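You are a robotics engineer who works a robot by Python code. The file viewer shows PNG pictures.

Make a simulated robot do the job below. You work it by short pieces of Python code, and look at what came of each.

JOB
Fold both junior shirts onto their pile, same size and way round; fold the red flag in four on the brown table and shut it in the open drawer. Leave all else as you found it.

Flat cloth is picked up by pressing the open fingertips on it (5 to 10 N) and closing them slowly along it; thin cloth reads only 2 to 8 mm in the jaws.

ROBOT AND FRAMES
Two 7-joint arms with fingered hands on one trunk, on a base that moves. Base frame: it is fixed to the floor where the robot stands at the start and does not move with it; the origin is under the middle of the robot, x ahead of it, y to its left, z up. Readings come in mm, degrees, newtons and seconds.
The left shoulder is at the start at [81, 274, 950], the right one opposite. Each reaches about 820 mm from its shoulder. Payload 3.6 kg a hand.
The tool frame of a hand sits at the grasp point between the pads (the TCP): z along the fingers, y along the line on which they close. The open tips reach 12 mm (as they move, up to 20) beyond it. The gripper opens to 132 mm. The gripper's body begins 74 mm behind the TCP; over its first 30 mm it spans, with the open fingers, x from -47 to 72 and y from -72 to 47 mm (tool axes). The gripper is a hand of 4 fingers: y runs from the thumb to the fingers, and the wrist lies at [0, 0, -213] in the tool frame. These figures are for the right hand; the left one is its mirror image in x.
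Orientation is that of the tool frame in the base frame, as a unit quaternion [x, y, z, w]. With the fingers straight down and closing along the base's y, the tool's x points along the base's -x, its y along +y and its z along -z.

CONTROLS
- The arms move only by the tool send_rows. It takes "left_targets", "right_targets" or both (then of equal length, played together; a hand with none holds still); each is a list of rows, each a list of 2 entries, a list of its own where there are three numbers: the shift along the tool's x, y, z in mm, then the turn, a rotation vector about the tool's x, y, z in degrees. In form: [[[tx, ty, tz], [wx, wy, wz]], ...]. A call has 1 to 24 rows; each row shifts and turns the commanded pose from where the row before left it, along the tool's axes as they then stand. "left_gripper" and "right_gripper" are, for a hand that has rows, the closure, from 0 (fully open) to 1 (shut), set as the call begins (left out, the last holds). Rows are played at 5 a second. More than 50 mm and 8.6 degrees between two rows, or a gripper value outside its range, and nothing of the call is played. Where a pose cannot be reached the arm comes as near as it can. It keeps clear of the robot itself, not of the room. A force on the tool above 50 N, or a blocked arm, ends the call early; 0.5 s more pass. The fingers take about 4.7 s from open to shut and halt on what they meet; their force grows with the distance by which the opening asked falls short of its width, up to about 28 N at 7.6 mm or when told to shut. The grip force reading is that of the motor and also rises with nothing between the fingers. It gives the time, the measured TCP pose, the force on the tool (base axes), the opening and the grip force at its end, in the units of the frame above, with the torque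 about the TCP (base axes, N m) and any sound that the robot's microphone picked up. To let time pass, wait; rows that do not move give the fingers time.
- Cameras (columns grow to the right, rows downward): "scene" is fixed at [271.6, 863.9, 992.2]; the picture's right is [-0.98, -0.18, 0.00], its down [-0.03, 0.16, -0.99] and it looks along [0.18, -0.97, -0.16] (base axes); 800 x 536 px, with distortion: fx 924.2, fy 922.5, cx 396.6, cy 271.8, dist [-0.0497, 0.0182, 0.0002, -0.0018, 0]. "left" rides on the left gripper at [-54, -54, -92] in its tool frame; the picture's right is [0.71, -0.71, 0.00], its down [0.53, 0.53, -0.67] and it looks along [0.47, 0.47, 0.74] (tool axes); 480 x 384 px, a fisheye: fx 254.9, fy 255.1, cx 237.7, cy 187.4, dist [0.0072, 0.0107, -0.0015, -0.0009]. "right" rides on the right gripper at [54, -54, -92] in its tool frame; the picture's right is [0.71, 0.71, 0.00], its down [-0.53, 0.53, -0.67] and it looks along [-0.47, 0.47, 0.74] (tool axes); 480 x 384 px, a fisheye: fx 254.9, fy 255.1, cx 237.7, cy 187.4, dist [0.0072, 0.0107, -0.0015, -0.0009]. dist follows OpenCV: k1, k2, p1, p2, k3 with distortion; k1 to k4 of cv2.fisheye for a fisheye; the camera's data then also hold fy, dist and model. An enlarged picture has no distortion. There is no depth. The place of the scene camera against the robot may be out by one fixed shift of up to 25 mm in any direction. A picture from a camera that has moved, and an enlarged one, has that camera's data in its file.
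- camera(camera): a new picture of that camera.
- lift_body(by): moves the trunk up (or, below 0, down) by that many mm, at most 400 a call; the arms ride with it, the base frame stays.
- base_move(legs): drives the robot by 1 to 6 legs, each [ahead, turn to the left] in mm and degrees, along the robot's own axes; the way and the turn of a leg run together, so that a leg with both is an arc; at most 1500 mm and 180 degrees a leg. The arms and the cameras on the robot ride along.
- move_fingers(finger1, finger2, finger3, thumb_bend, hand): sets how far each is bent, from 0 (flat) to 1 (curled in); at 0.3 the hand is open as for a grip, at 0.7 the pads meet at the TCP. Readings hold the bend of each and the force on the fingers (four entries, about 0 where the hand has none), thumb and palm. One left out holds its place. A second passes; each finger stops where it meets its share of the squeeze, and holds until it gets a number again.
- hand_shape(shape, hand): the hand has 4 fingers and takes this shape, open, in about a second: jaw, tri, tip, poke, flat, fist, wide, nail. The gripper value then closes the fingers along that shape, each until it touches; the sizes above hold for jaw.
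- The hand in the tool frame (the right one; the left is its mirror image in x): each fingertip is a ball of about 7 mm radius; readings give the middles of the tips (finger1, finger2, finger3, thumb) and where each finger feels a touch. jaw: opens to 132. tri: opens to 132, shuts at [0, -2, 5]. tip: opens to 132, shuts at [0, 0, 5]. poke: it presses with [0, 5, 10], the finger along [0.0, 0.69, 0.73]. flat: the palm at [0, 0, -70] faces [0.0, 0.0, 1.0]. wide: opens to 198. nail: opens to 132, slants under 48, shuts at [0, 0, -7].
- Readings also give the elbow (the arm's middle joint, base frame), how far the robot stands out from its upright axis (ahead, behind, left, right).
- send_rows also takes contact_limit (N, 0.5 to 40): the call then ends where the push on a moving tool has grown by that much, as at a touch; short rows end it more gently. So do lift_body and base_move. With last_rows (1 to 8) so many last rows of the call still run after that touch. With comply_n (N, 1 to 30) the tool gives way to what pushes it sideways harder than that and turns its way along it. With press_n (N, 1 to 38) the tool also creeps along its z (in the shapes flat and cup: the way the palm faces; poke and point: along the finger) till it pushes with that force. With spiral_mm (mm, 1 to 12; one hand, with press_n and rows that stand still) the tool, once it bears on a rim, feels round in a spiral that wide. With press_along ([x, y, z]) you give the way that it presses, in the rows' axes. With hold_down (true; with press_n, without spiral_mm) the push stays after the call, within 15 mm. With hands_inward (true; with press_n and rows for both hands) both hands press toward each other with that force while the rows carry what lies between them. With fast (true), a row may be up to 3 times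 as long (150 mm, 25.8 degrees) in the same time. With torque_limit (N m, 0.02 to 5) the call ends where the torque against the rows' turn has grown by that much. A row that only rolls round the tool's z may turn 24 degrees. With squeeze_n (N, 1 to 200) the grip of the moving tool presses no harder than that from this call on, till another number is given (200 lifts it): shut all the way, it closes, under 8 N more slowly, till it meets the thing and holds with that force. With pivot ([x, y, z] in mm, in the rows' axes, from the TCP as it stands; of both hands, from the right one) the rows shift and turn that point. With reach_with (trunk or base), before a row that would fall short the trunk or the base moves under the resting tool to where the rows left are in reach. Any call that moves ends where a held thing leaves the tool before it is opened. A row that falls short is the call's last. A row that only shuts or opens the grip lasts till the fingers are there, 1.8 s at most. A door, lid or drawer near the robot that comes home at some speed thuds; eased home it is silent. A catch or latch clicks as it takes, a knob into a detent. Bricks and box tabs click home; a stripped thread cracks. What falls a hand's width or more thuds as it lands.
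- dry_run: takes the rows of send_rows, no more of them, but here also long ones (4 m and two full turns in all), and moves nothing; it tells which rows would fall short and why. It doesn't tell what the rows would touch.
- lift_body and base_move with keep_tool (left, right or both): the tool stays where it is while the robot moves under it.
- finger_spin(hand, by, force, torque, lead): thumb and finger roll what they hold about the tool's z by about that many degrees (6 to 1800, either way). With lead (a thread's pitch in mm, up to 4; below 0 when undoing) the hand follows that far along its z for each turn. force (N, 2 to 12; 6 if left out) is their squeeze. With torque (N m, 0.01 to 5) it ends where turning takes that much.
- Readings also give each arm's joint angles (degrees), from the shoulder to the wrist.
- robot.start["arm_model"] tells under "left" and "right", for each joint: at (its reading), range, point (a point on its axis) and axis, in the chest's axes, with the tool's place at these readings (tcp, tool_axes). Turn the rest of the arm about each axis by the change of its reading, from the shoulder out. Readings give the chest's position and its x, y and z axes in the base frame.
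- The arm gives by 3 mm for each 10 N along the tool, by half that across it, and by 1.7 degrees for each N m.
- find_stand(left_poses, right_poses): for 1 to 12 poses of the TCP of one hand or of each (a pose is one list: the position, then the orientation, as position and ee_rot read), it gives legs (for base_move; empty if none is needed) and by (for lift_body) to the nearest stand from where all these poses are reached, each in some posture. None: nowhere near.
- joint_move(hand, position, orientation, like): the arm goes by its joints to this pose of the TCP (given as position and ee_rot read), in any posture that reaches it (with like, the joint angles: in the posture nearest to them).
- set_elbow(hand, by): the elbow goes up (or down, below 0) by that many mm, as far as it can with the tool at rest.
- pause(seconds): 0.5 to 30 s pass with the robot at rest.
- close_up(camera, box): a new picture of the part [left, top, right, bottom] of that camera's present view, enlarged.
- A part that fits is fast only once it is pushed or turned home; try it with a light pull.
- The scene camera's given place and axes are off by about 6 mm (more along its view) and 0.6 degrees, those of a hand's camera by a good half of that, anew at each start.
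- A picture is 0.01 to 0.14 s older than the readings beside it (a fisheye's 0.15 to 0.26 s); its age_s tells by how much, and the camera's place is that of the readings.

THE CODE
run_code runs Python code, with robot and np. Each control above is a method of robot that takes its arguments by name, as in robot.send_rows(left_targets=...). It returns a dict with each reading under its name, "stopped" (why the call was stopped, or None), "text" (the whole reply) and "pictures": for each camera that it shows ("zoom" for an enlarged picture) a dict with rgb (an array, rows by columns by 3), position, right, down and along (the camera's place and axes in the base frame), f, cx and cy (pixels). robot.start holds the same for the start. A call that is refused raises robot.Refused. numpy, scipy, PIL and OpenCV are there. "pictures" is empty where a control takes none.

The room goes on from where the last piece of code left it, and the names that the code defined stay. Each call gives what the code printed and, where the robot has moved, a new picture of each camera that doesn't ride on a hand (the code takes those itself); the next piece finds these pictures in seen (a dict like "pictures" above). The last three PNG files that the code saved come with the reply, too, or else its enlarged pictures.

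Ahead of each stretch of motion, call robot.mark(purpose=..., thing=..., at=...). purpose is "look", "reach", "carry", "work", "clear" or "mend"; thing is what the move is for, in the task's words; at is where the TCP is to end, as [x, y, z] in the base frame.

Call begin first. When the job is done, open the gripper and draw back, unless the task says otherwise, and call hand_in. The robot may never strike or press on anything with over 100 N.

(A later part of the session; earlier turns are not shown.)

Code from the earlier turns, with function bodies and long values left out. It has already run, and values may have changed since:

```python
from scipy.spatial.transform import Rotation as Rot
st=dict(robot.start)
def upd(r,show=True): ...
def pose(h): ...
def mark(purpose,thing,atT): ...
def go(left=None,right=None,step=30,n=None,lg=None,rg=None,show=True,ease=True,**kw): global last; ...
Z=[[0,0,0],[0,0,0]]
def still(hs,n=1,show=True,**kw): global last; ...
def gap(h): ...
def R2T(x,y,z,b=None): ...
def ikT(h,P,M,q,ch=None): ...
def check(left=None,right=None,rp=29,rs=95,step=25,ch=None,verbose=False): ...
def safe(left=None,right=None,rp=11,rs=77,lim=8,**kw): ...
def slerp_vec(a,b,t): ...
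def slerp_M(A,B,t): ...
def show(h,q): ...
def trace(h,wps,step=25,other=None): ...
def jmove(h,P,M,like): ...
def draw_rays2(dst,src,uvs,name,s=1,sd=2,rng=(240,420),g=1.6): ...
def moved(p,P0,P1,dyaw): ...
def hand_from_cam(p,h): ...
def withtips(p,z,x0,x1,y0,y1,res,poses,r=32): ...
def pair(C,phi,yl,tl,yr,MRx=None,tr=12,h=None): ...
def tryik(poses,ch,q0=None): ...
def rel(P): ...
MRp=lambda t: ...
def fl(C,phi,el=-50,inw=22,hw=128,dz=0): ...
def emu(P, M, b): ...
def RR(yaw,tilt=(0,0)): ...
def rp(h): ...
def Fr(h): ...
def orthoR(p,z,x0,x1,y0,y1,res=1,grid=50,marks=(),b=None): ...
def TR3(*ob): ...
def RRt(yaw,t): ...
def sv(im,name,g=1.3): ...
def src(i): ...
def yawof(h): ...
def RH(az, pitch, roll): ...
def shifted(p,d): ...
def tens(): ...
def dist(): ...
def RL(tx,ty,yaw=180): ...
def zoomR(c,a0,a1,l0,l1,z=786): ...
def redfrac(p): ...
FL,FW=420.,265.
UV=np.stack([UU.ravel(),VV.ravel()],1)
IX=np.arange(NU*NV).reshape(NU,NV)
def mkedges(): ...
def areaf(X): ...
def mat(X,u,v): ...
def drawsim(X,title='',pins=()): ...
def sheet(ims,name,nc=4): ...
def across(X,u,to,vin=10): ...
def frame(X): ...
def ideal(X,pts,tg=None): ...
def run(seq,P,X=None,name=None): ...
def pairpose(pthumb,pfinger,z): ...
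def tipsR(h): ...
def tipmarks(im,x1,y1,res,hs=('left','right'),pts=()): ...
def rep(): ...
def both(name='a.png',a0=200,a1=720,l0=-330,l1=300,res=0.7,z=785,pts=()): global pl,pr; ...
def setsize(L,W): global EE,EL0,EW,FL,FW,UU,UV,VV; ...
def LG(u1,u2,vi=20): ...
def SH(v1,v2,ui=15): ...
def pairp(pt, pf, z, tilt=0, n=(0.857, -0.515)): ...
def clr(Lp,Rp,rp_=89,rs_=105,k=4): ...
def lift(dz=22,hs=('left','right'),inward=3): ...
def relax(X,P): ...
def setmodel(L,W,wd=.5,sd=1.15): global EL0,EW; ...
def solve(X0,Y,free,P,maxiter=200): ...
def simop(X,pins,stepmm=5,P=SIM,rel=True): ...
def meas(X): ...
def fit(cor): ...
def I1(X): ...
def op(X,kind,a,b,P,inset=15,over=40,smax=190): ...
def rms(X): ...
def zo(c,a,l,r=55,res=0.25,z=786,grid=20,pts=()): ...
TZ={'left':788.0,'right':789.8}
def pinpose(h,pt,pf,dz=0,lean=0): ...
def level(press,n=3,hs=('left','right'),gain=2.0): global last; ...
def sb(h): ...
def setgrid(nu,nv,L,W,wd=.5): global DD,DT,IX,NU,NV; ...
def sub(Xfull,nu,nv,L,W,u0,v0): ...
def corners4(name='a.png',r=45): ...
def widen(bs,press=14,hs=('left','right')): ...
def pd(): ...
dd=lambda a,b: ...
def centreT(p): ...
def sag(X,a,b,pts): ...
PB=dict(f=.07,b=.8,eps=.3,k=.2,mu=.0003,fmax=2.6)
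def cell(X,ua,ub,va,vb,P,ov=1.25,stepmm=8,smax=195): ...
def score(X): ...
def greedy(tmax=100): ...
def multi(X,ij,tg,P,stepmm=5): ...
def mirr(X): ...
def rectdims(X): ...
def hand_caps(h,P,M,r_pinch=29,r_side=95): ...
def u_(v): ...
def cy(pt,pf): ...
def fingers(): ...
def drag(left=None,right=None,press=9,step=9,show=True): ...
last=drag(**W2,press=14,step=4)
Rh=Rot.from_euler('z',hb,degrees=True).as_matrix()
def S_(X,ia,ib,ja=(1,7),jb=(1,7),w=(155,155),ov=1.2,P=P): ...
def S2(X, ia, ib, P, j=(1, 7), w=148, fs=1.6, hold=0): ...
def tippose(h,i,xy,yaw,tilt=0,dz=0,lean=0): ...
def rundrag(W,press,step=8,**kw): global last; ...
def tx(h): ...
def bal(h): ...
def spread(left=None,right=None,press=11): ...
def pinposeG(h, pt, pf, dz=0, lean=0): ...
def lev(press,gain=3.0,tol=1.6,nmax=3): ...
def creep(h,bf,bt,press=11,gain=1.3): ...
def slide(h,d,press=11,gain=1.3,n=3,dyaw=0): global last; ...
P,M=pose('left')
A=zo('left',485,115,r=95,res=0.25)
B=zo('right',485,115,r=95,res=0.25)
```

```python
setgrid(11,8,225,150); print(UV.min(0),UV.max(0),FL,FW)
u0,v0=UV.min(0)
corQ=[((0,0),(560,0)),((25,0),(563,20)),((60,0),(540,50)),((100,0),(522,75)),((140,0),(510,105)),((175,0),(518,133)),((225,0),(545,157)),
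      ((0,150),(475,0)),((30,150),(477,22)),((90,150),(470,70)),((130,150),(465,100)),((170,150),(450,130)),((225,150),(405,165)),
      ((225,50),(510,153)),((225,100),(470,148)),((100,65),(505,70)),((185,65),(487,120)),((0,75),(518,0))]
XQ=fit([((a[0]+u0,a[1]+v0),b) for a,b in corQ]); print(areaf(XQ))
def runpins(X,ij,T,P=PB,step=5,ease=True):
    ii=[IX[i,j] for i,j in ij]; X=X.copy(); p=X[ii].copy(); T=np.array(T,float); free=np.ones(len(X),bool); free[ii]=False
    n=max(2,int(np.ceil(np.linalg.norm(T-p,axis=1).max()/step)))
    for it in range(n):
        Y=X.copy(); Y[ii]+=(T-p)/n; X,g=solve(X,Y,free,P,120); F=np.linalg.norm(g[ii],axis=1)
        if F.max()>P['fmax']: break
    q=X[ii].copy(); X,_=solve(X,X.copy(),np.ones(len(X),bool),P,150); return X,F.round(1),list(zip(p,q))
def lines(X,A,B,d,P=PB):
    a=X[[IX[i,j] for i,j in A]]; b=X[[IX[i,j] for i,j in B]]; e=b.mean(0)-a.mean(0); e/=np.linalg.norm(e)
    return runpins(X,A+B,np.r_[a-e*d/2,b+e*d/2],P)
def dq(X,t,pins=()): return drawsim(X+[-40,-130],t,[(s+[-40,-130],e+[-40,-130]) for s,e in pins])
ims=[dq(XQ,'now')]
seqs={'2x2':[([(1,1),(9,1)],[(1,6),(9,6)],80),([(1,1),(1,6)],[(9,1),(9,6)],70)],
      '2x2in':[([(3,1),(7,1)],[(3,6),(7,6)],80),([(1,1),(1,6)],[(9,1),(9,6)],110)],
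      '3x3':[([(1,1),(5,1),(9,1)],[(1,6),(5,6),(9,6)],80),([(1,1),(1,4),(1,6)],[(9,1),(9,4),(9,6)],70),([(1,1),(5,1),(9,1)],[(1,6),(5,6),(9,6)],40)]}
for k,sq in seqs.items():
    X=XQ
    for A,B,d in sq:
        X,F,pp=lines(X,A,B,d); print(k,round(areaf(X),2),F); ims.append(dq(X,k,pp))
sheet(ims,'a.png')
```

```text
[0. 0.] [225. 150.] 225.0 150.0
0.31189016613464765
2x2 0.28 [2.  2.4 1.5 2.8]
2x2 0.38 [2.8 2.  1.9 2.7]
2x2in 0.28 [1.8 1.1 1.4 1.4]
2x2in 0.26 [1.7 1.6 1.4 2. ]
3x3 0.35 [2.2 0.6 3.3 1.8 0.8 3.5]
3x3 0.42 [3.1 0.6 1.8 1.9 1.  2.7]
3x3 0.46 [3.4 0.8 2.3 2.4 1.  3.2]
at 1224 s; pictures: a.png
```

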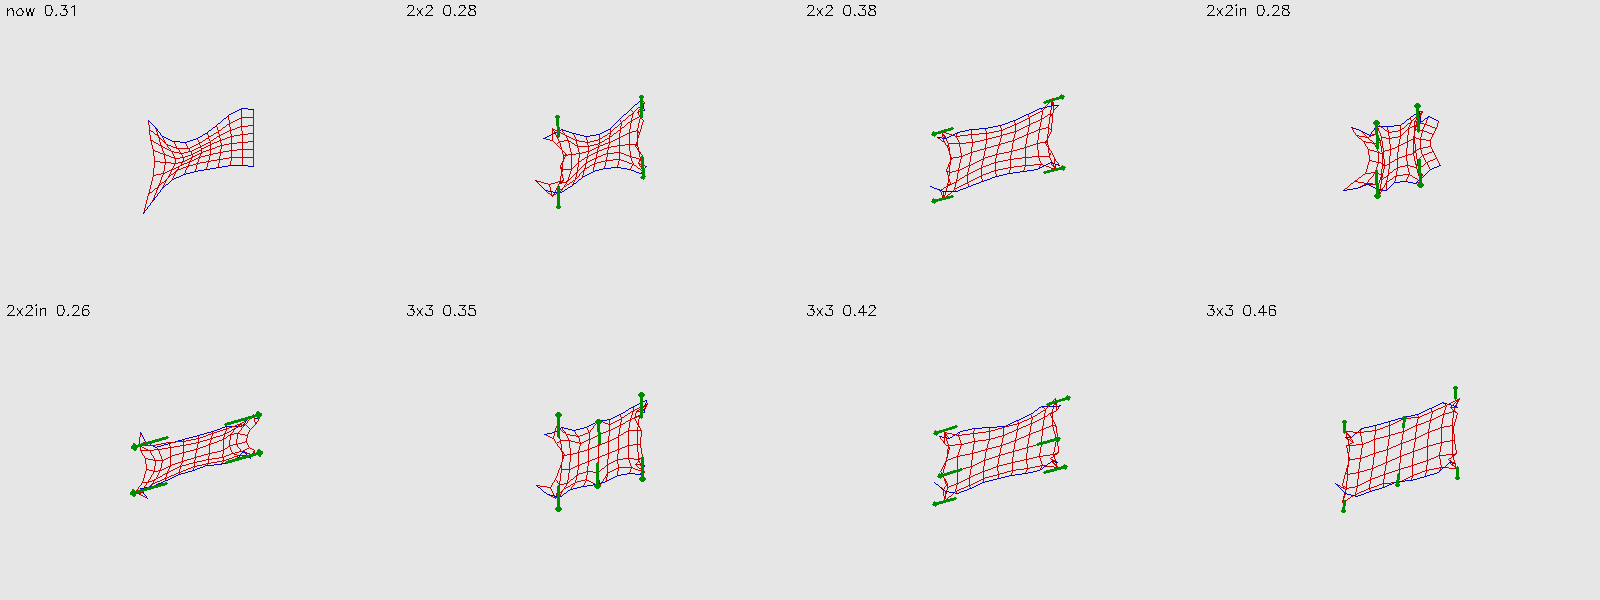

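```python
mark('mend','red flag',R2T(490,143,794))
upd(robot.move_fingers(finger2=0.575,thumb_bend=0.575,hand='left'),False); print(gap('left'))
L1=pinpose('left',(518,146),(463,140.5),dz=20,lean=3)
r=safe(left=[L1],**fingers())
A=zo('left',490,145,r=65,res=0.22); B=zo('right',485,145,r=65,res=0.22)
sv(np.hstack([A,B]),'a.png',1.4)
```

```text
57.2
n 2 hands (20.5, 'sideA', 'sideB', 1) arms (79.4, 'wrist', 'fore', 1) ik err 0.0 q end {'left': [76, 42, -74, 90, -97, 80, 68], 'right': [86, 14, -82, 57, -88, 75, 59]}
[2 rows] every row is in reach
t=1225.5 stop=None baseT=[-353.2  697.6   -0.8] chestz=1097.3
 left: T=[139.4 833.8 812. ] z_ax=[ 0.   -0.05 -1.  ] y_ax=[-1.   -0.09 -0.  ] F=[-0.4  0.4  0.6] open=28.7 ff=0.1 q=[76, 42, -74, 90, -97, 80, 69]
 right: T=[170.  698.8 794.9] z_ax=[-0.02  0.09 -1.  ] y_ax=[-1.    0.01  0.02] F=[-2.4 -0.   9.8] open=29.3 ff=0.0 q=[86, 14, -82, 57, -88, 75, 59]
  >> stops so far: 2, the hardest at 73 N
at 1226 s; pictures: scene, a.png
```

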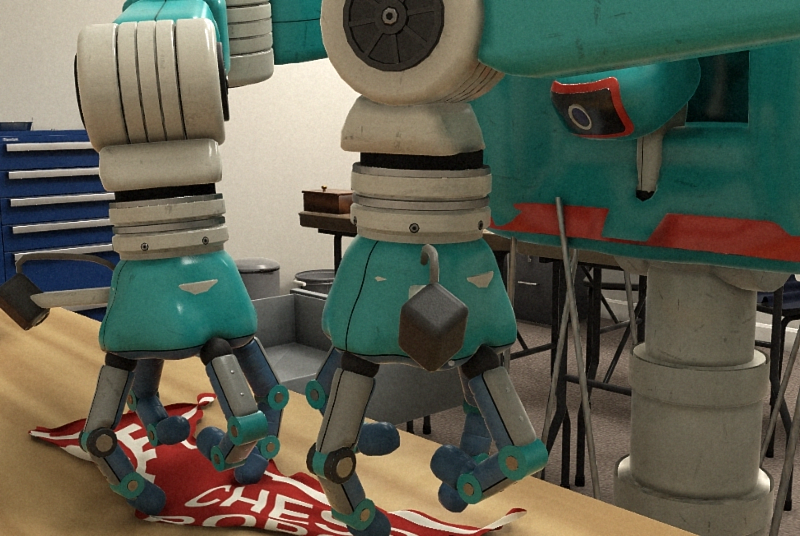

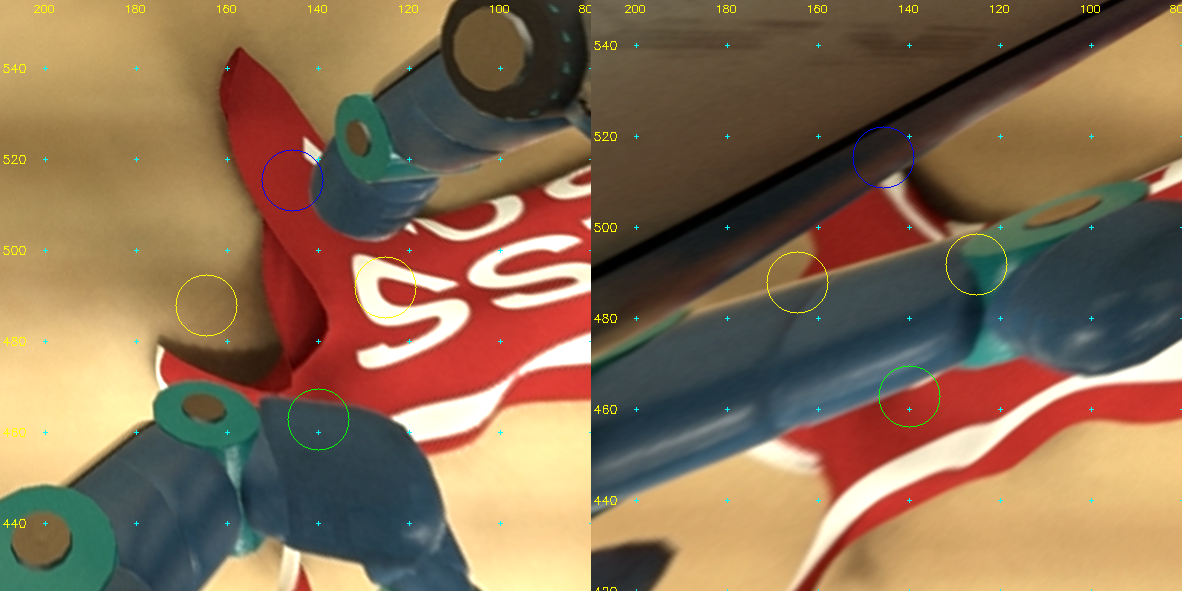

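```python
L1=pinpose('left',(516,145.5),(462,140.5),dz=4,lean=3)
go(left=[L1],step=10,show=False)
mark('work','red flag',R2T(508,172,794))
still(['left','right'],3,show=False,press_n=11); level(12,3,gain=1.5); print(sb('left'),'|',sb('right'))
x=slide('left',(3,5),press=12,gain=1.8)
for bf,bt,d in ((0.535,0.54,(4,6)),(0.495,0.505,(4,6))):
    if min(x['finger'],x['thumb'])<3: break
    upd(robot.move_fingers(finger2=bf,thumb_bend=bt,hand='left'),False); print(sb('left')); x=slide('left',d,press=12)
A=zo('left',500,150,r=75,res=0.22); B=zo('right',490,140,r=75,res=0.22)
sv(np.hstack([A,B]),'a.png',1.4)
```

```text
left N12.5 f7.1 t5.4 gap 52 bend [0.76, 0.57, 0.77, 0.57] | right N12.6 f8.1 t4.5 gap 58 bend [0.77, 0.56, 0.76, 0.56]
None left N11.1 f6.1 t5.0 gap 52 bend [0.76, 0.57, 0.77, 0.58] thumb [516.1 147.9] finger [464.9 142.5] tens (2.2, 0.1) | other right N12.5 f7.5 t5.0 gap 58 b
left N10.4 f4.7 t5.7 gap 56 bend [0.76, 0.57, 0.77, 0.56]
None left N12.8 f6.6 t6.2 gap 58 bend [0.76, 0.55, 0.77, 0.56] thumb [523.  151.7] finger [465.2 147.2] tens (4.3, 0.6) | other right N12.4 f7.3 t5.1 gap 58 b
left N12.9 f6.7 t6.2 gap 62 bend [0.76, 0.55, 0.77, 0.53]
None left N12.2 f6.1 t6.1 gap 66 bend [0.76, 0.53, 0.77, 0.53] thumb [531.  158.7] finger [465.2 151.8] tens (6.0, 0.9) | other right N12.2 f7.4 t4.8 gap 58 b
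at 1233 s; pictures: scene, a.png
```

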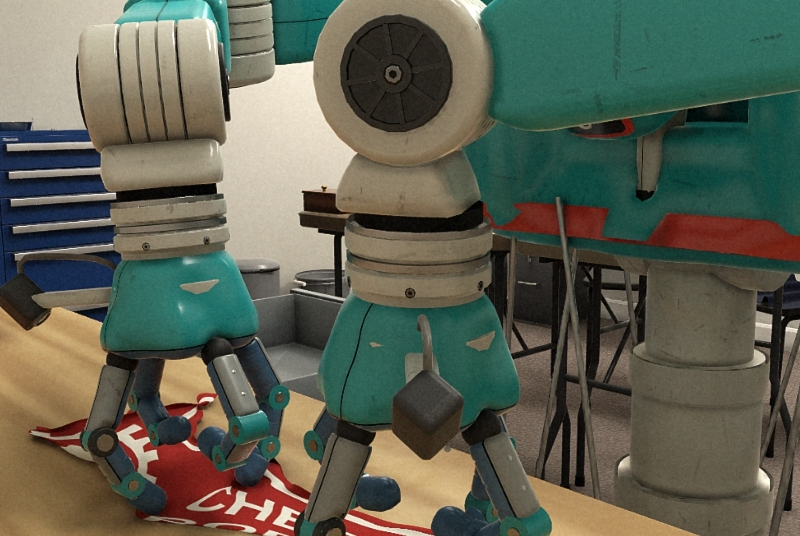

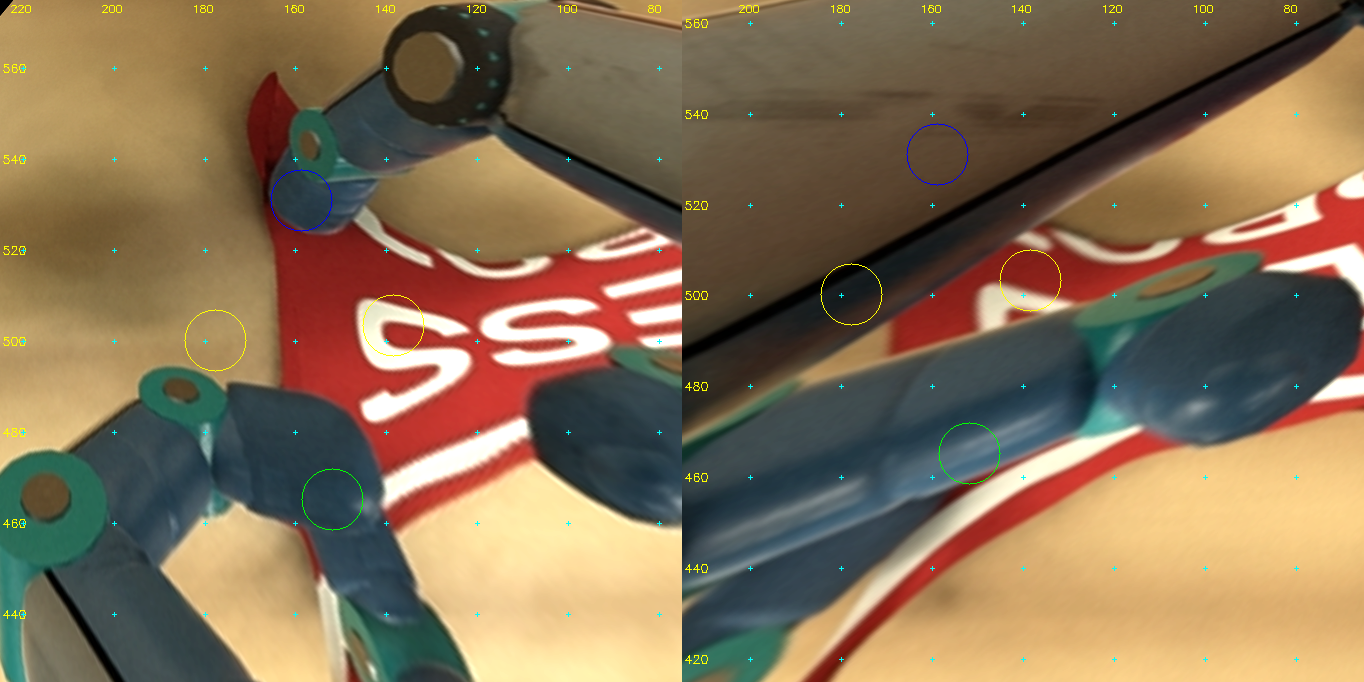

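```python
for bf,bt,d in ((0.465,0.47,(4,1)),(0.44,0.44,(4,1))):
    if min(x['finger'],x['thumb'])<3.5: break
    upd(robot.move_fingers(finger2=bf,thumb_bend=bt,hand='left'),False); print(sb('left')); x=slide('left',d,press=13,n=2)
    if gap('left')>84: break
A=zo('left',500,150,r=75,res=0.22); B=zo('right',490,140,r=75,res=0.22)
sv(np.hstack([A,B]),'a.png',1.4)
```

```text
left N12.4 f4.7 t7.7 gap 69 bend [0.76, 0.52, 0.77, 0.51]
None left N12.6 f4.7 t7.9 gap 71 bend [0.76, 0.5, 0.77, 0.51] thumb [535.8 160.4] finger [465.3 152.8] tens (3.2, -1.0) | other right N13.7 f8.1 t5.6 gap 58 b
left N16.4 f-1.3 t17.7 gap 87 bend [0.76, 0.44, 0.77, 0.49]
None left N14.1 f2.4 t11.7 gap 93 bend [0.76, 0.44, 0.77, 0.47] thumb [552.  162.7] finger [459.  155.8] tens (0.4, 0.1) | other right N13.2 f7.1 t6.1 gap 56 b
at 1242 s; pictures: scene, a.png
```

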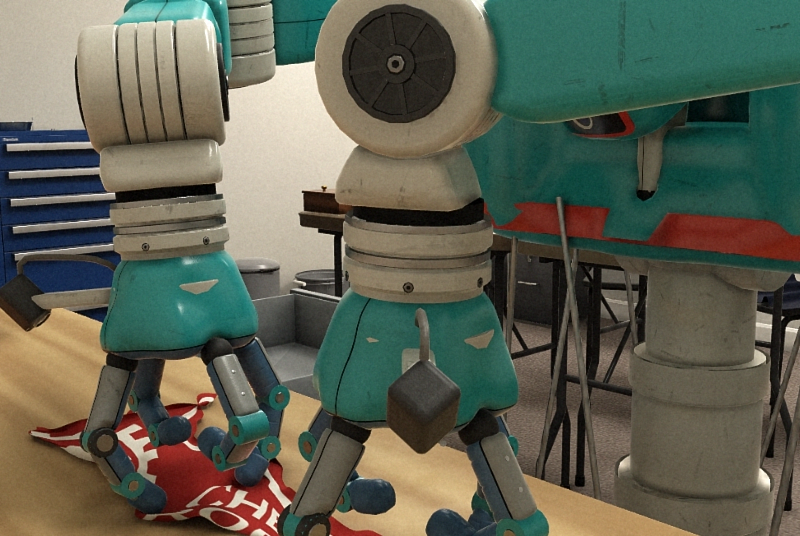

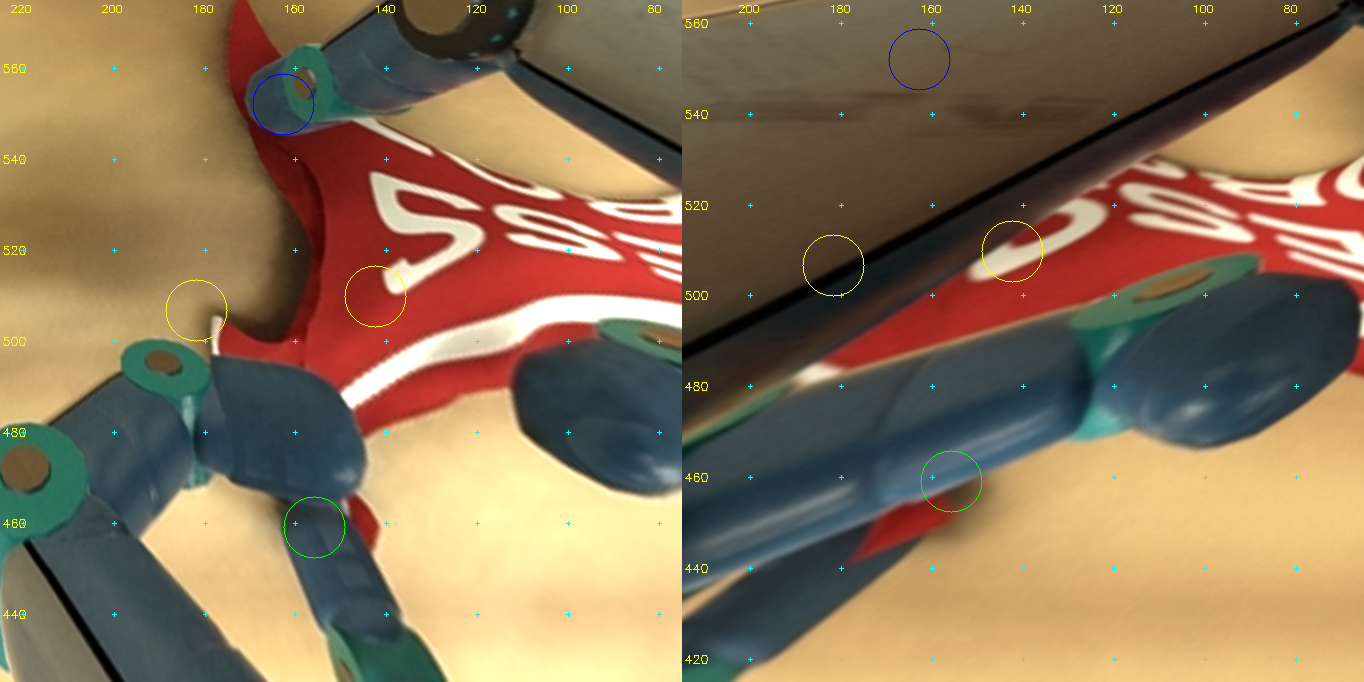

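```python
mark('clear','red flag',R2T(490,140,900))
lift(20,inward=1)
L1=(R2T(470,130,915),RR(200)); R1=(R2T(470,-110,915),RR(160))
r=safe(left=[L1],right=[R1],**fingers())
both('a.png',a0=360,a1=620,l0=-240,l1=240,res=0.5)
```

```text
n 6 hands (35.2, 'sideA', 'sideB', 0) arms (103.4, 'fore', 'wrist', 0) ik err 0.0 q end {'left': [85, 44, -70, 96, -89, 91, 89], 'right': [93, 42, -79, 94, -84, 85, 91]}
[4 rows] every row is in reach
t=1245.5 stop=None baseT=[-353.2  697.6   -0.8] chestz=1096.9
 left: T=[117.5 821.  915.2] z_ax=[-0. -0. -1.] y_ax=[-0.94 -0.33  0.  ] F=[-0.6  0.2  0.5] open=47.3 ff=0.1 q=[85, 44, -69, 97, -89, 92, 90]
 right: T=[115.6 581.1 914.9] z_ax=[-0. -0. -1.] y_ax=[-0.94  0.35  0.  ] F=[-1.  -0.7  0. ] open=29.9 ff=0.2 q=[93, 42, -79, 95, -84, 85, 91]
  >> stops so far: 2, the hardest at 73 N
at 1246 s; pictures: scene, a.png
```

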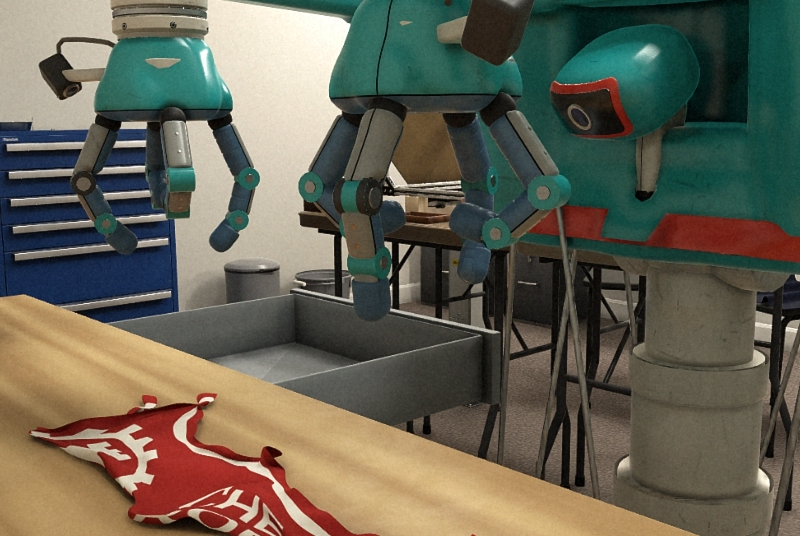

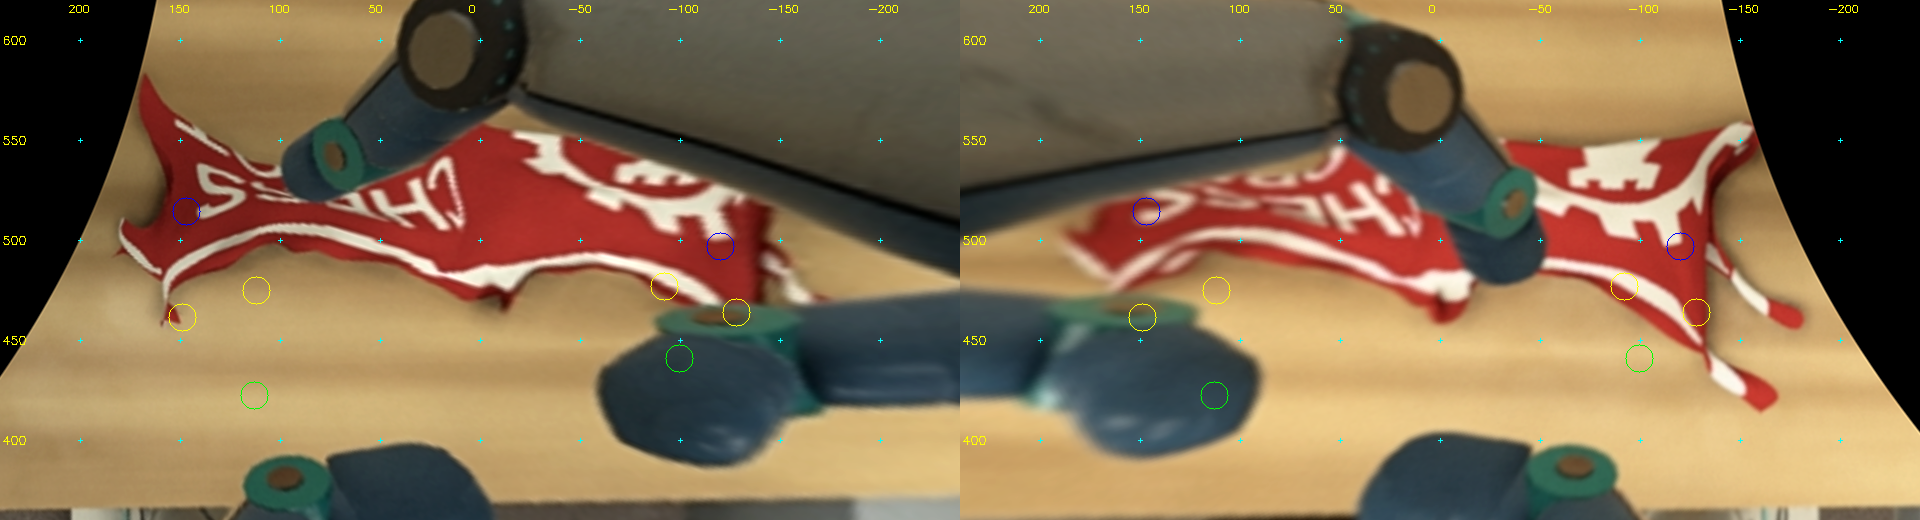

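```python
setgrid(21,8,450,150)
# u=0 right end ... u=450 left end ; v=0 fold, v=150 hem
corS2=[((0,0),(556,-162)),((50,0),(553,-135)),((110,0),(547,-85)),((190,0),(552,-22)),((225,0),(560,0)),((250,0),(570,20)),((285,0),(548,48)),((325,0),(532,80)),((365,0),(538,112)),((400,0),(555,142)),((450,0),(582,168)),
 ((0,150),(418,-165)),((50,150),(447,-130)),((110,150),(475,-85)),((170,150),(482,-45)),((215,150),(468,-8)),((255,150),(472,15)),((315,150),(490,65)),((355,150),(495,105)),((400,150),(483,145)),((450,150),(458,158)),
 ((0,50),(520,-138)),((0,100),(475,-135)),((450,50),(535,157)),((450,100),(497,157)),((240,65),(520,12)),((325,65),(520,72)),((410,65),(522,130)),((115,70),(505,-90))]
XS=fit(corS2); print(areaf(XS))
from scipy.spatial import ConvexHull
def ds(X,t,pins=()): return drawsim(X+[-50,-50],t,[(s+[-50,-50],e+[-50,-50]) for s,e in pins])
def Uop(X,i,j=(1,6),d=120,P=PB):
    a,b=X[IX[i,j[0]]],X[IX[i,j[1]]]; c=(a+b)/2
    return runpins(X,[(i,j[0]),(i,j[1])],[c+[d/2,0],c-[d/2,0]],P)
def Lop(X,ia,ib,j=(1,6),d=120,P=PB):
    A=[(ia,j[0]),(ia,j[1])]; B=[(ib,j[0]),(ib,j[1])]; a=X[[IX[p] for p in A]]; b=X[[IX[p] for p in B]]; e=np.array([0,np.sign(b[0,1]-a[0,1])])
    return runpins(X,A+B,np.r_[a,b+e*d],P)
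ims=[ds(XS,'now')]
for j,dd,fm in (((1,6),115,2.6),((0,7),150,2.6),((0,7),150,4),((0,6),130,3)):
    P=dict(PB,fmax=fm); X=XS
    for i in (10,19,1): X,F,pp=Uop(X,i,j,dd,P)
    ims.append(ds(X,'U%s'%(j,),pp)); a0=areaf(X)
    for ia,ib in ((10,19),(10,1)): X,F,pp=Lop(X,ia,ib,j,140,P)
    ims.append(ds(X,'L f%.1f'%fm,pp)); print(j,fm,round(a0,2),round(areaf(X),2),F,np.ptp(X,axis=0).round())
sheet(ims,'a.png',3)
```

```text
0.32447630179178033
(1, 6) 2.6 0.23 0.43 [2.6 2.7 2.4 2.9] [119. 373.]
(0, 7) 2.6 0.24 0.51 [2.4 2.7 2.2 2.8] [161. 370.]
(0, 7) 4 0.24 0.57 [2.6 2.9 2.4 2.9] [162. 380.]
(0, 6) 3 0.24 0.5 [2.6 2.5 2.5 2.6] [140. 379.]
at 1246 s; pictures: a.png
```

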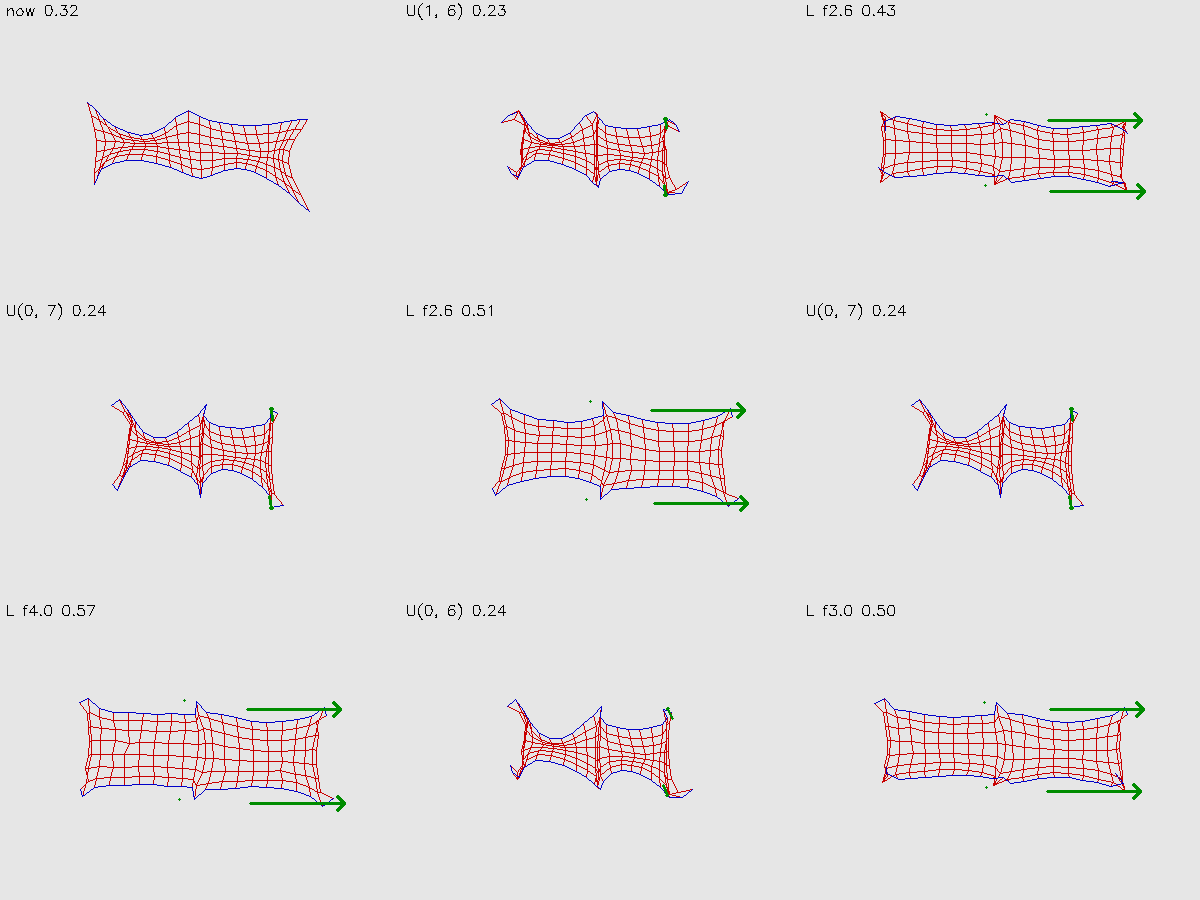

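```python
def tp(i,xy,yaw,tilt=0,dz=0,h='left',r=62,lean=0):
    t=np.array([0,r if i==1 else -r,5.]); M=RR(yaw)@Rot.from_euler('y',lean,degrees=True).as_matrix()@Rot.from_euler('x',tilt if i==1 else -tilt,degrees=True).as_matrix()
    return (R2T(xy[0],xy[1],TZ[h]+dz)-M@t,M)
def reach(h,PM):
    q,e,ea=ikT(h,PM[0],PM[1],np.array(st[h+'_joint angles'])); return round(e,1),round(ea,1),np.round(q).astype(int).tolist()
for nm,fp,hp,he in (('mid',(560,14),(476,8),(432,8)),('left',(565,162),(487,150),(440,150))):
    for yl in (235,250):
        for i,yr in ((1,110),(1,125),(3,235),(3,255)):
            Lp=tp(1,fp,yl,8); Rp=tp(i,hp,yr,8,h='right'); Re=tp(i,he,yr,8,h='right')
            print(nm,yl,i,yr,clr(Lp,Rp,62,-1,1),reach('left',Lp),reach('right',Rp),reach('right',Re)[:2])
```

```text
mid 235 1 110 [(('f2', 'sideB'), 18.3)] (np.float64(0.1), np.float64(0.0), [86, 10, -79, 38, -100, 81, 100]) (np.float64(0.0), np.float64(0.0), [88, 21, -87, 74, -95, 81, 141]) (np.float64(0.0), np.float64(0.0))
mid 235 1 125 [(('f2', 'sideB'), 0.0)] (np.float64(0.1), np.float64(0.0), [86, 10, -79, 38, -100, 81, 100]) (np.float64(0.0), np.float64(0.0), [88, 20, -87, 71, -96, 80, 125]) (np.float64(0.0), np.float64(0.0))
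mid 235 3 235 [(('palm', 'cam'), 2.9)] (np.float64(0.1), np.float64(0.0), [86, 10, -79, 38, -100, 81, 100]) (np.float64(0.1), np.float64(0.0), [87, 22, -86, 81, -89, 83, 21]) (np.float64(0.0), np.float64(0.0))
mid 235 3 255 [(('palm', 'cam'), -16.1)] (np.float64(0.1), np.float64(0.0), [86, 10, -79, 38, -100, 81, 100]) (np.float64(0.1), np.float64(0.0), [88, 23, -87, 79, -91, 83, -1]) (np.float64(0.0), np.float64(0.0))
mid 250 1 110 [(('palm', 'palm'), 16.1)] (np.float64(0.1), np.float64(0.0), [85, 13, -78, 44, -100, 84, 118]) (np.float64(0.0), np.float64(0.0), [88, 21, -87, 74, -95, 81, 141]) (np.float64(0.0), np.float64(0.0))
mid 250 1 125 [(('f2', 'sideB'), 0.1)] (np.float64(0.1), np.float64(0.0), [85, 13, -78, 44, -100, 84, 118]) (np.float64(0.0), np.float64(0.0), [88, 20, -87, 71, -96, 80, 125]) (np.float64(0.0), np.float64(0.0))
mid 250 3 235 [(('palm', 'cam'), 1.7)] (np.float64(0.1), np.float64(0.0), [85, 13, -78, 44, -100, 84, 118]) (np.float64(0.1), np.float64(0.0), [87, 22, -86, 81, -89, 83, 21]) (np.float64(0.0), np.float64(0.0))
mid 250 3 255 [(('palm', 'cam'), -18.9)] (np.float64(0.1), np.float64(0.0), [85, 13, -78, 44, -100, 84, 118]) (np.float64(0.1), np.float64(0.0), [88, 23, -87, 79, -91, 83, -1]) (np.float64(0.0), np.float64(0.0))
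left 235 1 110 [(('wrist', 'wrist'), 18.9)] (np.float64(0.0), np.float64(0.0), [79, 34, -77, 60, -101, 80, 97]) (np.float64(1.9), np.float64(0.6), [94, -18, -85, 14, -89, 83, 120]) (np.float64(0.1), np.float64(0.0))
left 235 1 125 [(('f2', 'sideB'), 4.5)] (np.float64(0.0), np.float64(0.0), [79, 34, -77, 60, -101, 80, 97]) (np.float64(5.6), np.float64(1.7), [95, -18, -86, 12, -90, 80, 104]) (np.float64(0.1), np.float64(0.0))
left 235 3 235 [(('palm', 'cam'), 4.4)] (np.float64(0.0), np.float64(0.0), [79, 34, -77, 60, -101, 80, 97]) (np.float64(0.3), np.float64(0.1), [93, -9, -83, 36, -87, 86, 8]) (np.float64(0.1), np.float64(0.0))
left 235 3 255 [(('palm', 'cam'), -15.8)] (np.float64(0.0), np.float64(0.0), [79, 34, -77, 60, -101, 80, 97]) (np.float64(0.4), np.float64(0.1), [93, -10, -84, 33, -88, 86, -14]) (np.float64(0.1), np.float64(0.0))
left 250 1 110 [(('wrist', 'wrist'), 15.8)] (np.float64(0.0), np.float64(0.0), [78, 36, -77, 63, -101, 83, 114]) (np.float64(1.9), np.float64(0.6), [94, -18, -85, 14, -89, 83, 120]) (np.float64(0.1), np.float64(0.0))
left 250 1 125 [(('f2', 'sideB'), 4.4)] (np.float64(0.0), np.float64(0.0), [78, 36, -77, 63, -101, 83, 114]) (np.float64(5.6), np.float64(1.7), [95, -18, -86, 12, -90, 80, 104]) (np.float64(0.1), np.float64(0.0))
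left 250 3 235 [(('palm', 'cam'), 4.4)] (np.float64(0.0), np.float64(0.0), [78, 36, -77, 63, -101, 83, 114]) (np.float64(0.3), np.float64(0.1), [93, -9, -83, 36, -87, 86, 8]) (np.float64(0.1), np.float64(0.0))
left 250 3 255 [(('palm', 'cam'), -17.0)] (np.float64(0.0), np.float64(0.0), [78, 36, -77, 63, -101, 83, 114]) (np.float64(0.4), np.float64(0.1), [93, -10, -84, 33, -88, 86, -14]) (np.float64(0.1), np.float64(0.0))
at 1246 s; pictures: none, as the robot has not moved
```

```python
for nm,fp,hp,he in (('mid',(560,14),(476,8),(432,8)),('left',(565,162),(487,150),(440,150))):
    for yl in (235,250):
        for i,yr in ((3,195),(3,205),(3,215)):
            Lp=tp(1,fp,yl,7); Rp=tp(i,hp,yr,7,h='right'); Re=tp(i,he,yr,7,h='right')
            print(nm,yl,i,yr,clr(Lp,Rp,62,-1,2),reach('left',Lp)[0],reach('right',Rp)[0],reach('right',Re)[0], check(left=[Lp],right=[Rp],rp=62,rs=-1) if yr==205 else '')
```

```text
mid 235 3 195 [(('palm', 'cam'), 50.5), (('f2', 'thumb'), 53.6)] 0.1 0.0 0.0 
n 10 hands (32.6, 'f2', 'thumb', 7) arms (33.5, 'fore', 'wrist', 9) ik err 0.0 q end {'left': [85, 10, -77, 37, -100, 81, 99], 'right': [86, 21, -84, 83, -88, 82, 53]}
mid 235 3 205 [(('palm', 'cam'), 40.0), (('wrist', 'cam'), 49.4)] 0.1 0.0 0.0 32.6
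mid 235 3 215 [(('palm', 'cam'), 29.1), (('wrist', 'cam'), 38.7)] 0.1 0.0 0.0 
mid 250 3 195 [(('palm', 'cam'), 48.7), (('wrist', 'wrist'), 48.9)] 0.1 0.0 0.0 
n 11 hands (32.0, 'f2', 'thumb', 8) arms (35.4, 'fore', 'wrist', 10) ik err 0.0 q end {'left': [84, 13, -77, 44, -100, 84, 118], 'right': [86, 21, -84, 83, -88, 82, 53]}
mid 250 3 205 [(('palm', 'cam'), 38.6), (('wrist', 'cam'), 48.0)] 0.1 0.0 0.0 32.0
mid 250 3 215 [(('palm', 'cam'), 28.0), (('wrist', 'cam'), 37.6)] 0.1 0.0 0.0 
left 235 3 195 [(('f2', 'thumb'), 47.8), (('wrist', 'wrist'), 51.4)] 0.0 0.2 0.1 
n 11 hands (32.3, 'f2', 'thumb', 8) arms (30.7, 'fore', 'wrist', 10) ik err 0.0 q end {'left': [79, 34, -76, 59, -101, 81, 96], 'right': [92, -10, -82, 38, -85, 84, 40]}
left 235 3 205 [(('palm', 'cam'), 41.5), (('f2', 'thumb'), 48.1)] 0.0 0.2 0.1 30.7
left 235 3 215 [(('palm', 'cam'), 30.7), (('wrist', 'cam'), 40.3)] 0.0 0.2 0.1 
left 250 3 195 [(('wrist', 'wrist'), 45.6), (('palm', 'palm'), 48.2)] 0.0 0.2 0.1 
n 11 hands (31.2, 'f2', 'thumb', 8) arms (31.2, 'fore', 'wrist', 10) ik err 0.0 q end {'left': [78, 36, -76, 63, -101, 83, 113], 'right': [92, -10, -82, 38, -85, 84, 40]}
left 250 3 205 [(('palm', 'cam'), 40.9), (('wrist', 'wrist'), 46.0)] 0.0 0.2 0.1 31.2
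left 250 3 215 [(('palm', 'cam'), 30.5), (('wrist', 'cam'), 40.1)] 0.0 0.2 0.1
at 1246 s; pictures: none, as the robot has not moved
```

```python
mark('reach','red flag',R2T(420,-18,802))
for h in('left','right'): upd(robot.move_fingers(finger2=0.365,thumb_bend=0.365,hand=h),False)
print(gap('left'),gap('right'),st['left_fingertips'],st['right_fingertips'])
L1=tippose('left',1,(560,16),228,tilt=7,dz=30); R1=tippose('right',3,(478,8),203,tilt=-7,dz=30)
r=safe(left=[L1],right=[R1],**fingers())
A=zo('left',520,10,r=75,res=0.22); B=zo('right',520,10,r=75,res=0.22)
sv(np.hstack([A,B]),'a.png',1.3)
both('b.png',a0=360,a1=620,l0=-240,l1=240,res=0.5)
```

```text
125.6 124.0 [[-20.5, 0.6, -26.7], [0.1, 62.5, 5.2], [19.0, 0.8, -26.1], [-0.2, -63.1, 6.1]] [[19.3, 0.1, -26.8], [0.3, 61.1, 6.2], [-18.6, 0.2, -26.9], [-0.9, -62.9, 4.7]]
n 8 hands (36.8, 'f2', 'thumb', 6) arms (35.2, 'fore', 'wrist', 7) ik err 0.0 q end {'left': [88, 11, -76, 38, -99, 83, 92], 'right': [88, 23, -82, 85, -86, 84, 56]}
[7 rows] every row is in reach
t=1249.4 stop=None baseT=[-353.2  697.6   -0.8] chestz=1090.7
 left: T=[249.  750.6 831.8] z_ax=[ 0.08  0.09 -0.99] y_ax=[-0.68 -0.72 -0.12] F=[-0.7  0.2  0.9] open=59.2 ff=0.0 q=[89, 12, -76, 40, -99, 84, 93]
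 right: T=[ 68.6 675.2 833.2] z_ax=[-0.12 -0.05 -0.99] y_ax=[-0.92 -0.37  0.13] F=[-1.  -0.4 -0.7] open=58.0 ff=0.0 q=[89, 23, -82, 85, -85, 85, 56]
  >> stops so far: 2, the hardest at 73 N
at 1249 s; pictures: scene, a.png, b.png
```

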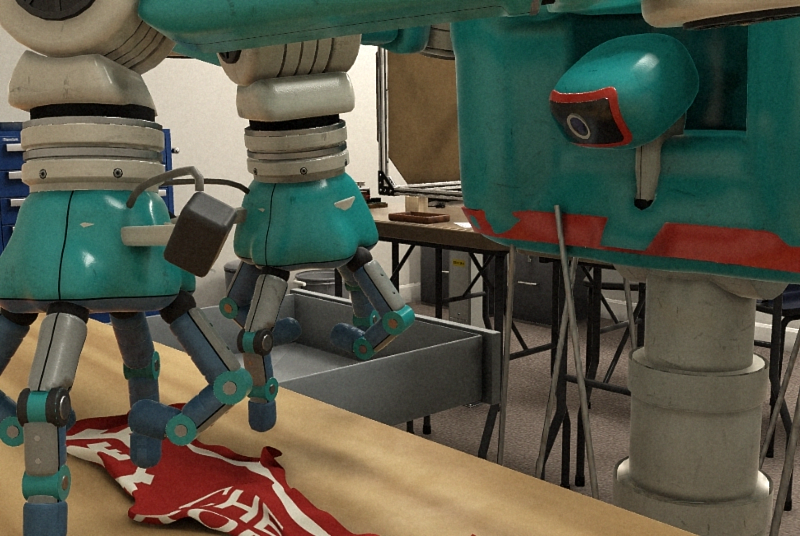

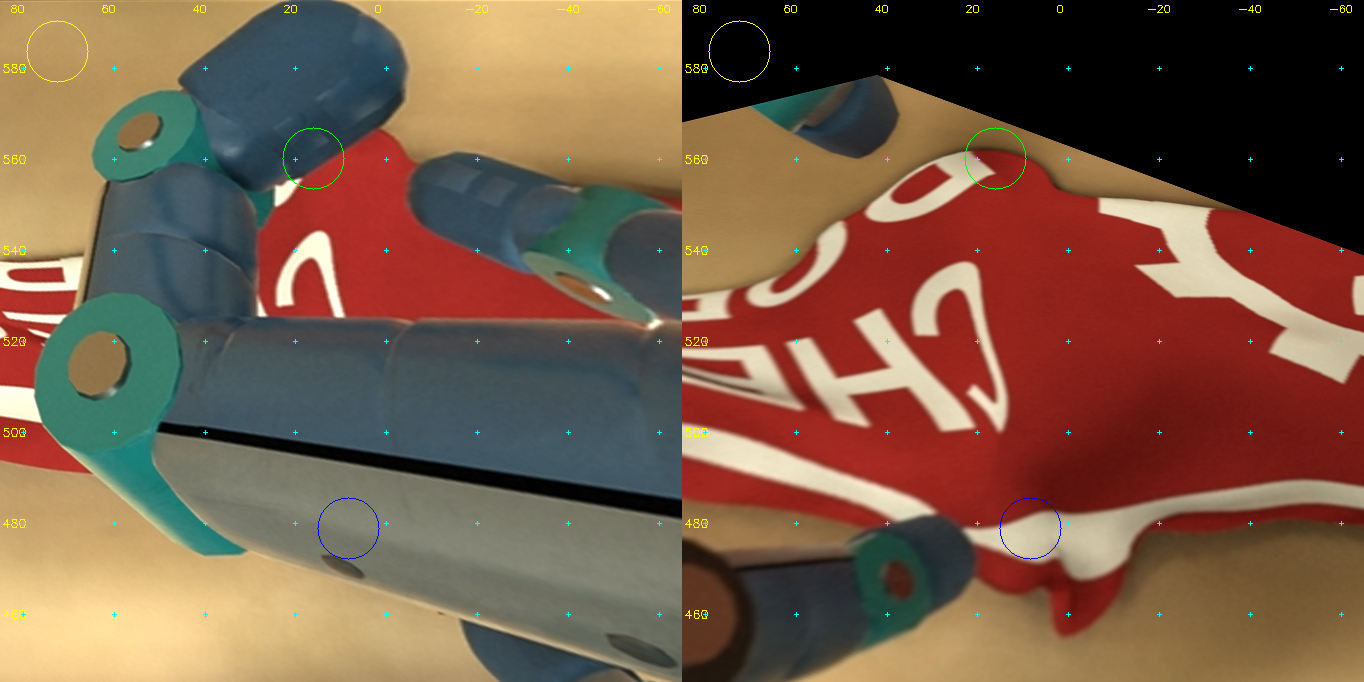

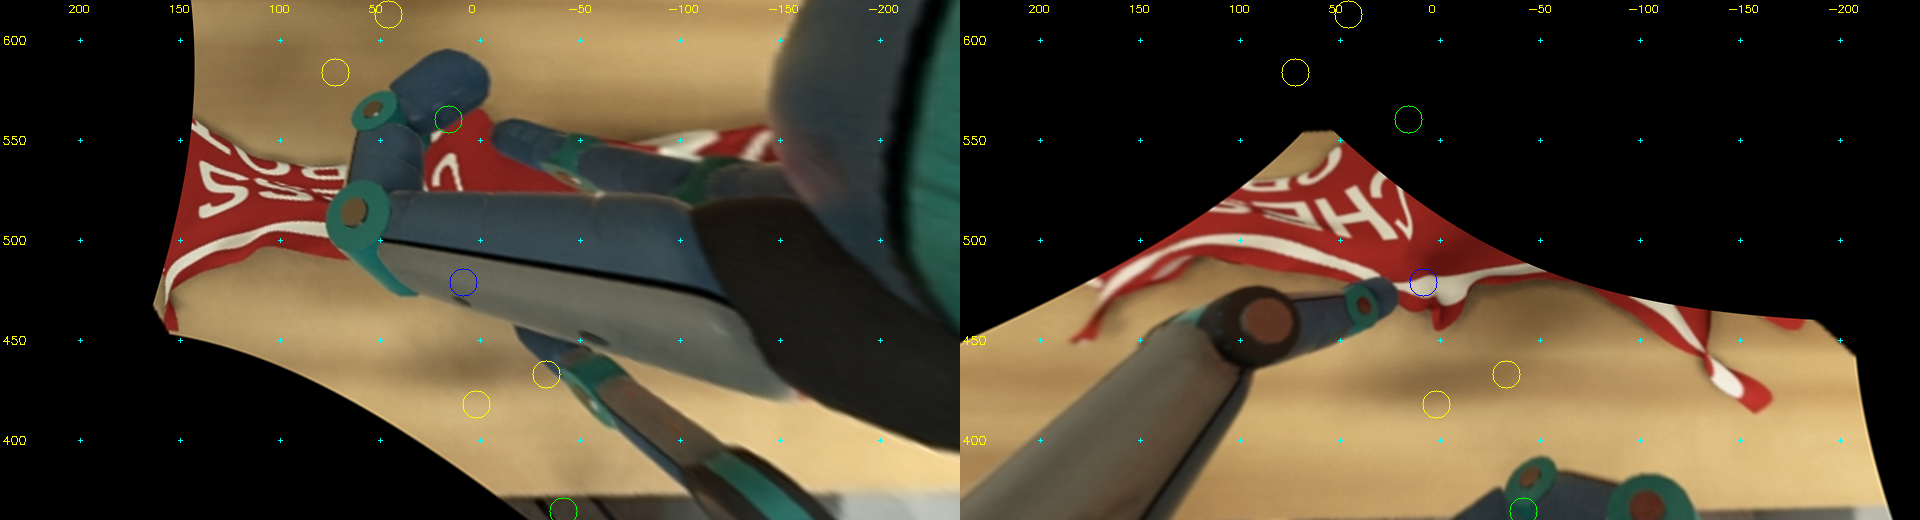

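```python
L1=tippose('left',1,(557,11),228,tilt=7,dz=5); R1=tippose('right',3,(482,7),203,tilt=-7,dz=5)
go(left=[L1],right=[R1],step=12,show=False)
mark('work','red flag',R2T(378,-17,802))
still(['left','right'],5,show=False,press_n=10); print(tipsR('left')[1],tipsR('right')[3],Fr('left'),Fr('right'))
def push(h,d,press,n=5,tail=1):
    global last
    rows={}
    for g in('left','right'):
        P,M=pose(g); dd=d.get(g,(0,0)) if isinstance(d,dict) else (d if g==h else (0,0))
        v=M.T@(Rh@np.array([dd[0],dd[1],0.]))/n; rows[g+'_targets']=[[v.tolist(),[0,0,0]]]*n+[Z]*tail
    last=upd(robot.send_rows(**rows,press_n=press),False)
    print(last['stopped'],'L',tipsR('left')[[1,3]].tolist(),Fr('left'),'R',tipsR('right')[[1,3]].tolist(),Fr('right'))
push('right',(-36,0),10)
A=zo('left',500,10,r=85,res=0.25); B=zo('right',490,10,r=85,res=0.25)
sv(np.hstack([A,B]),'a.png',1.3)
```

```text
[556.9  11.8 788.8] [481.4   5.5 789.6] [-1.3  2.3  9. ] [-1.  -2.4  9.3]
None L [[556.7, 10.6, 787.7], [640.4, 105.1, 800.1]] [-1.9  2.4  9.6] R [[332.6, -43.4, 799.9], [454.5, 7.9, 789.5]] [ 3.2 -0.9  7.6]
at 1254 s; pictures: scene, a.png
```

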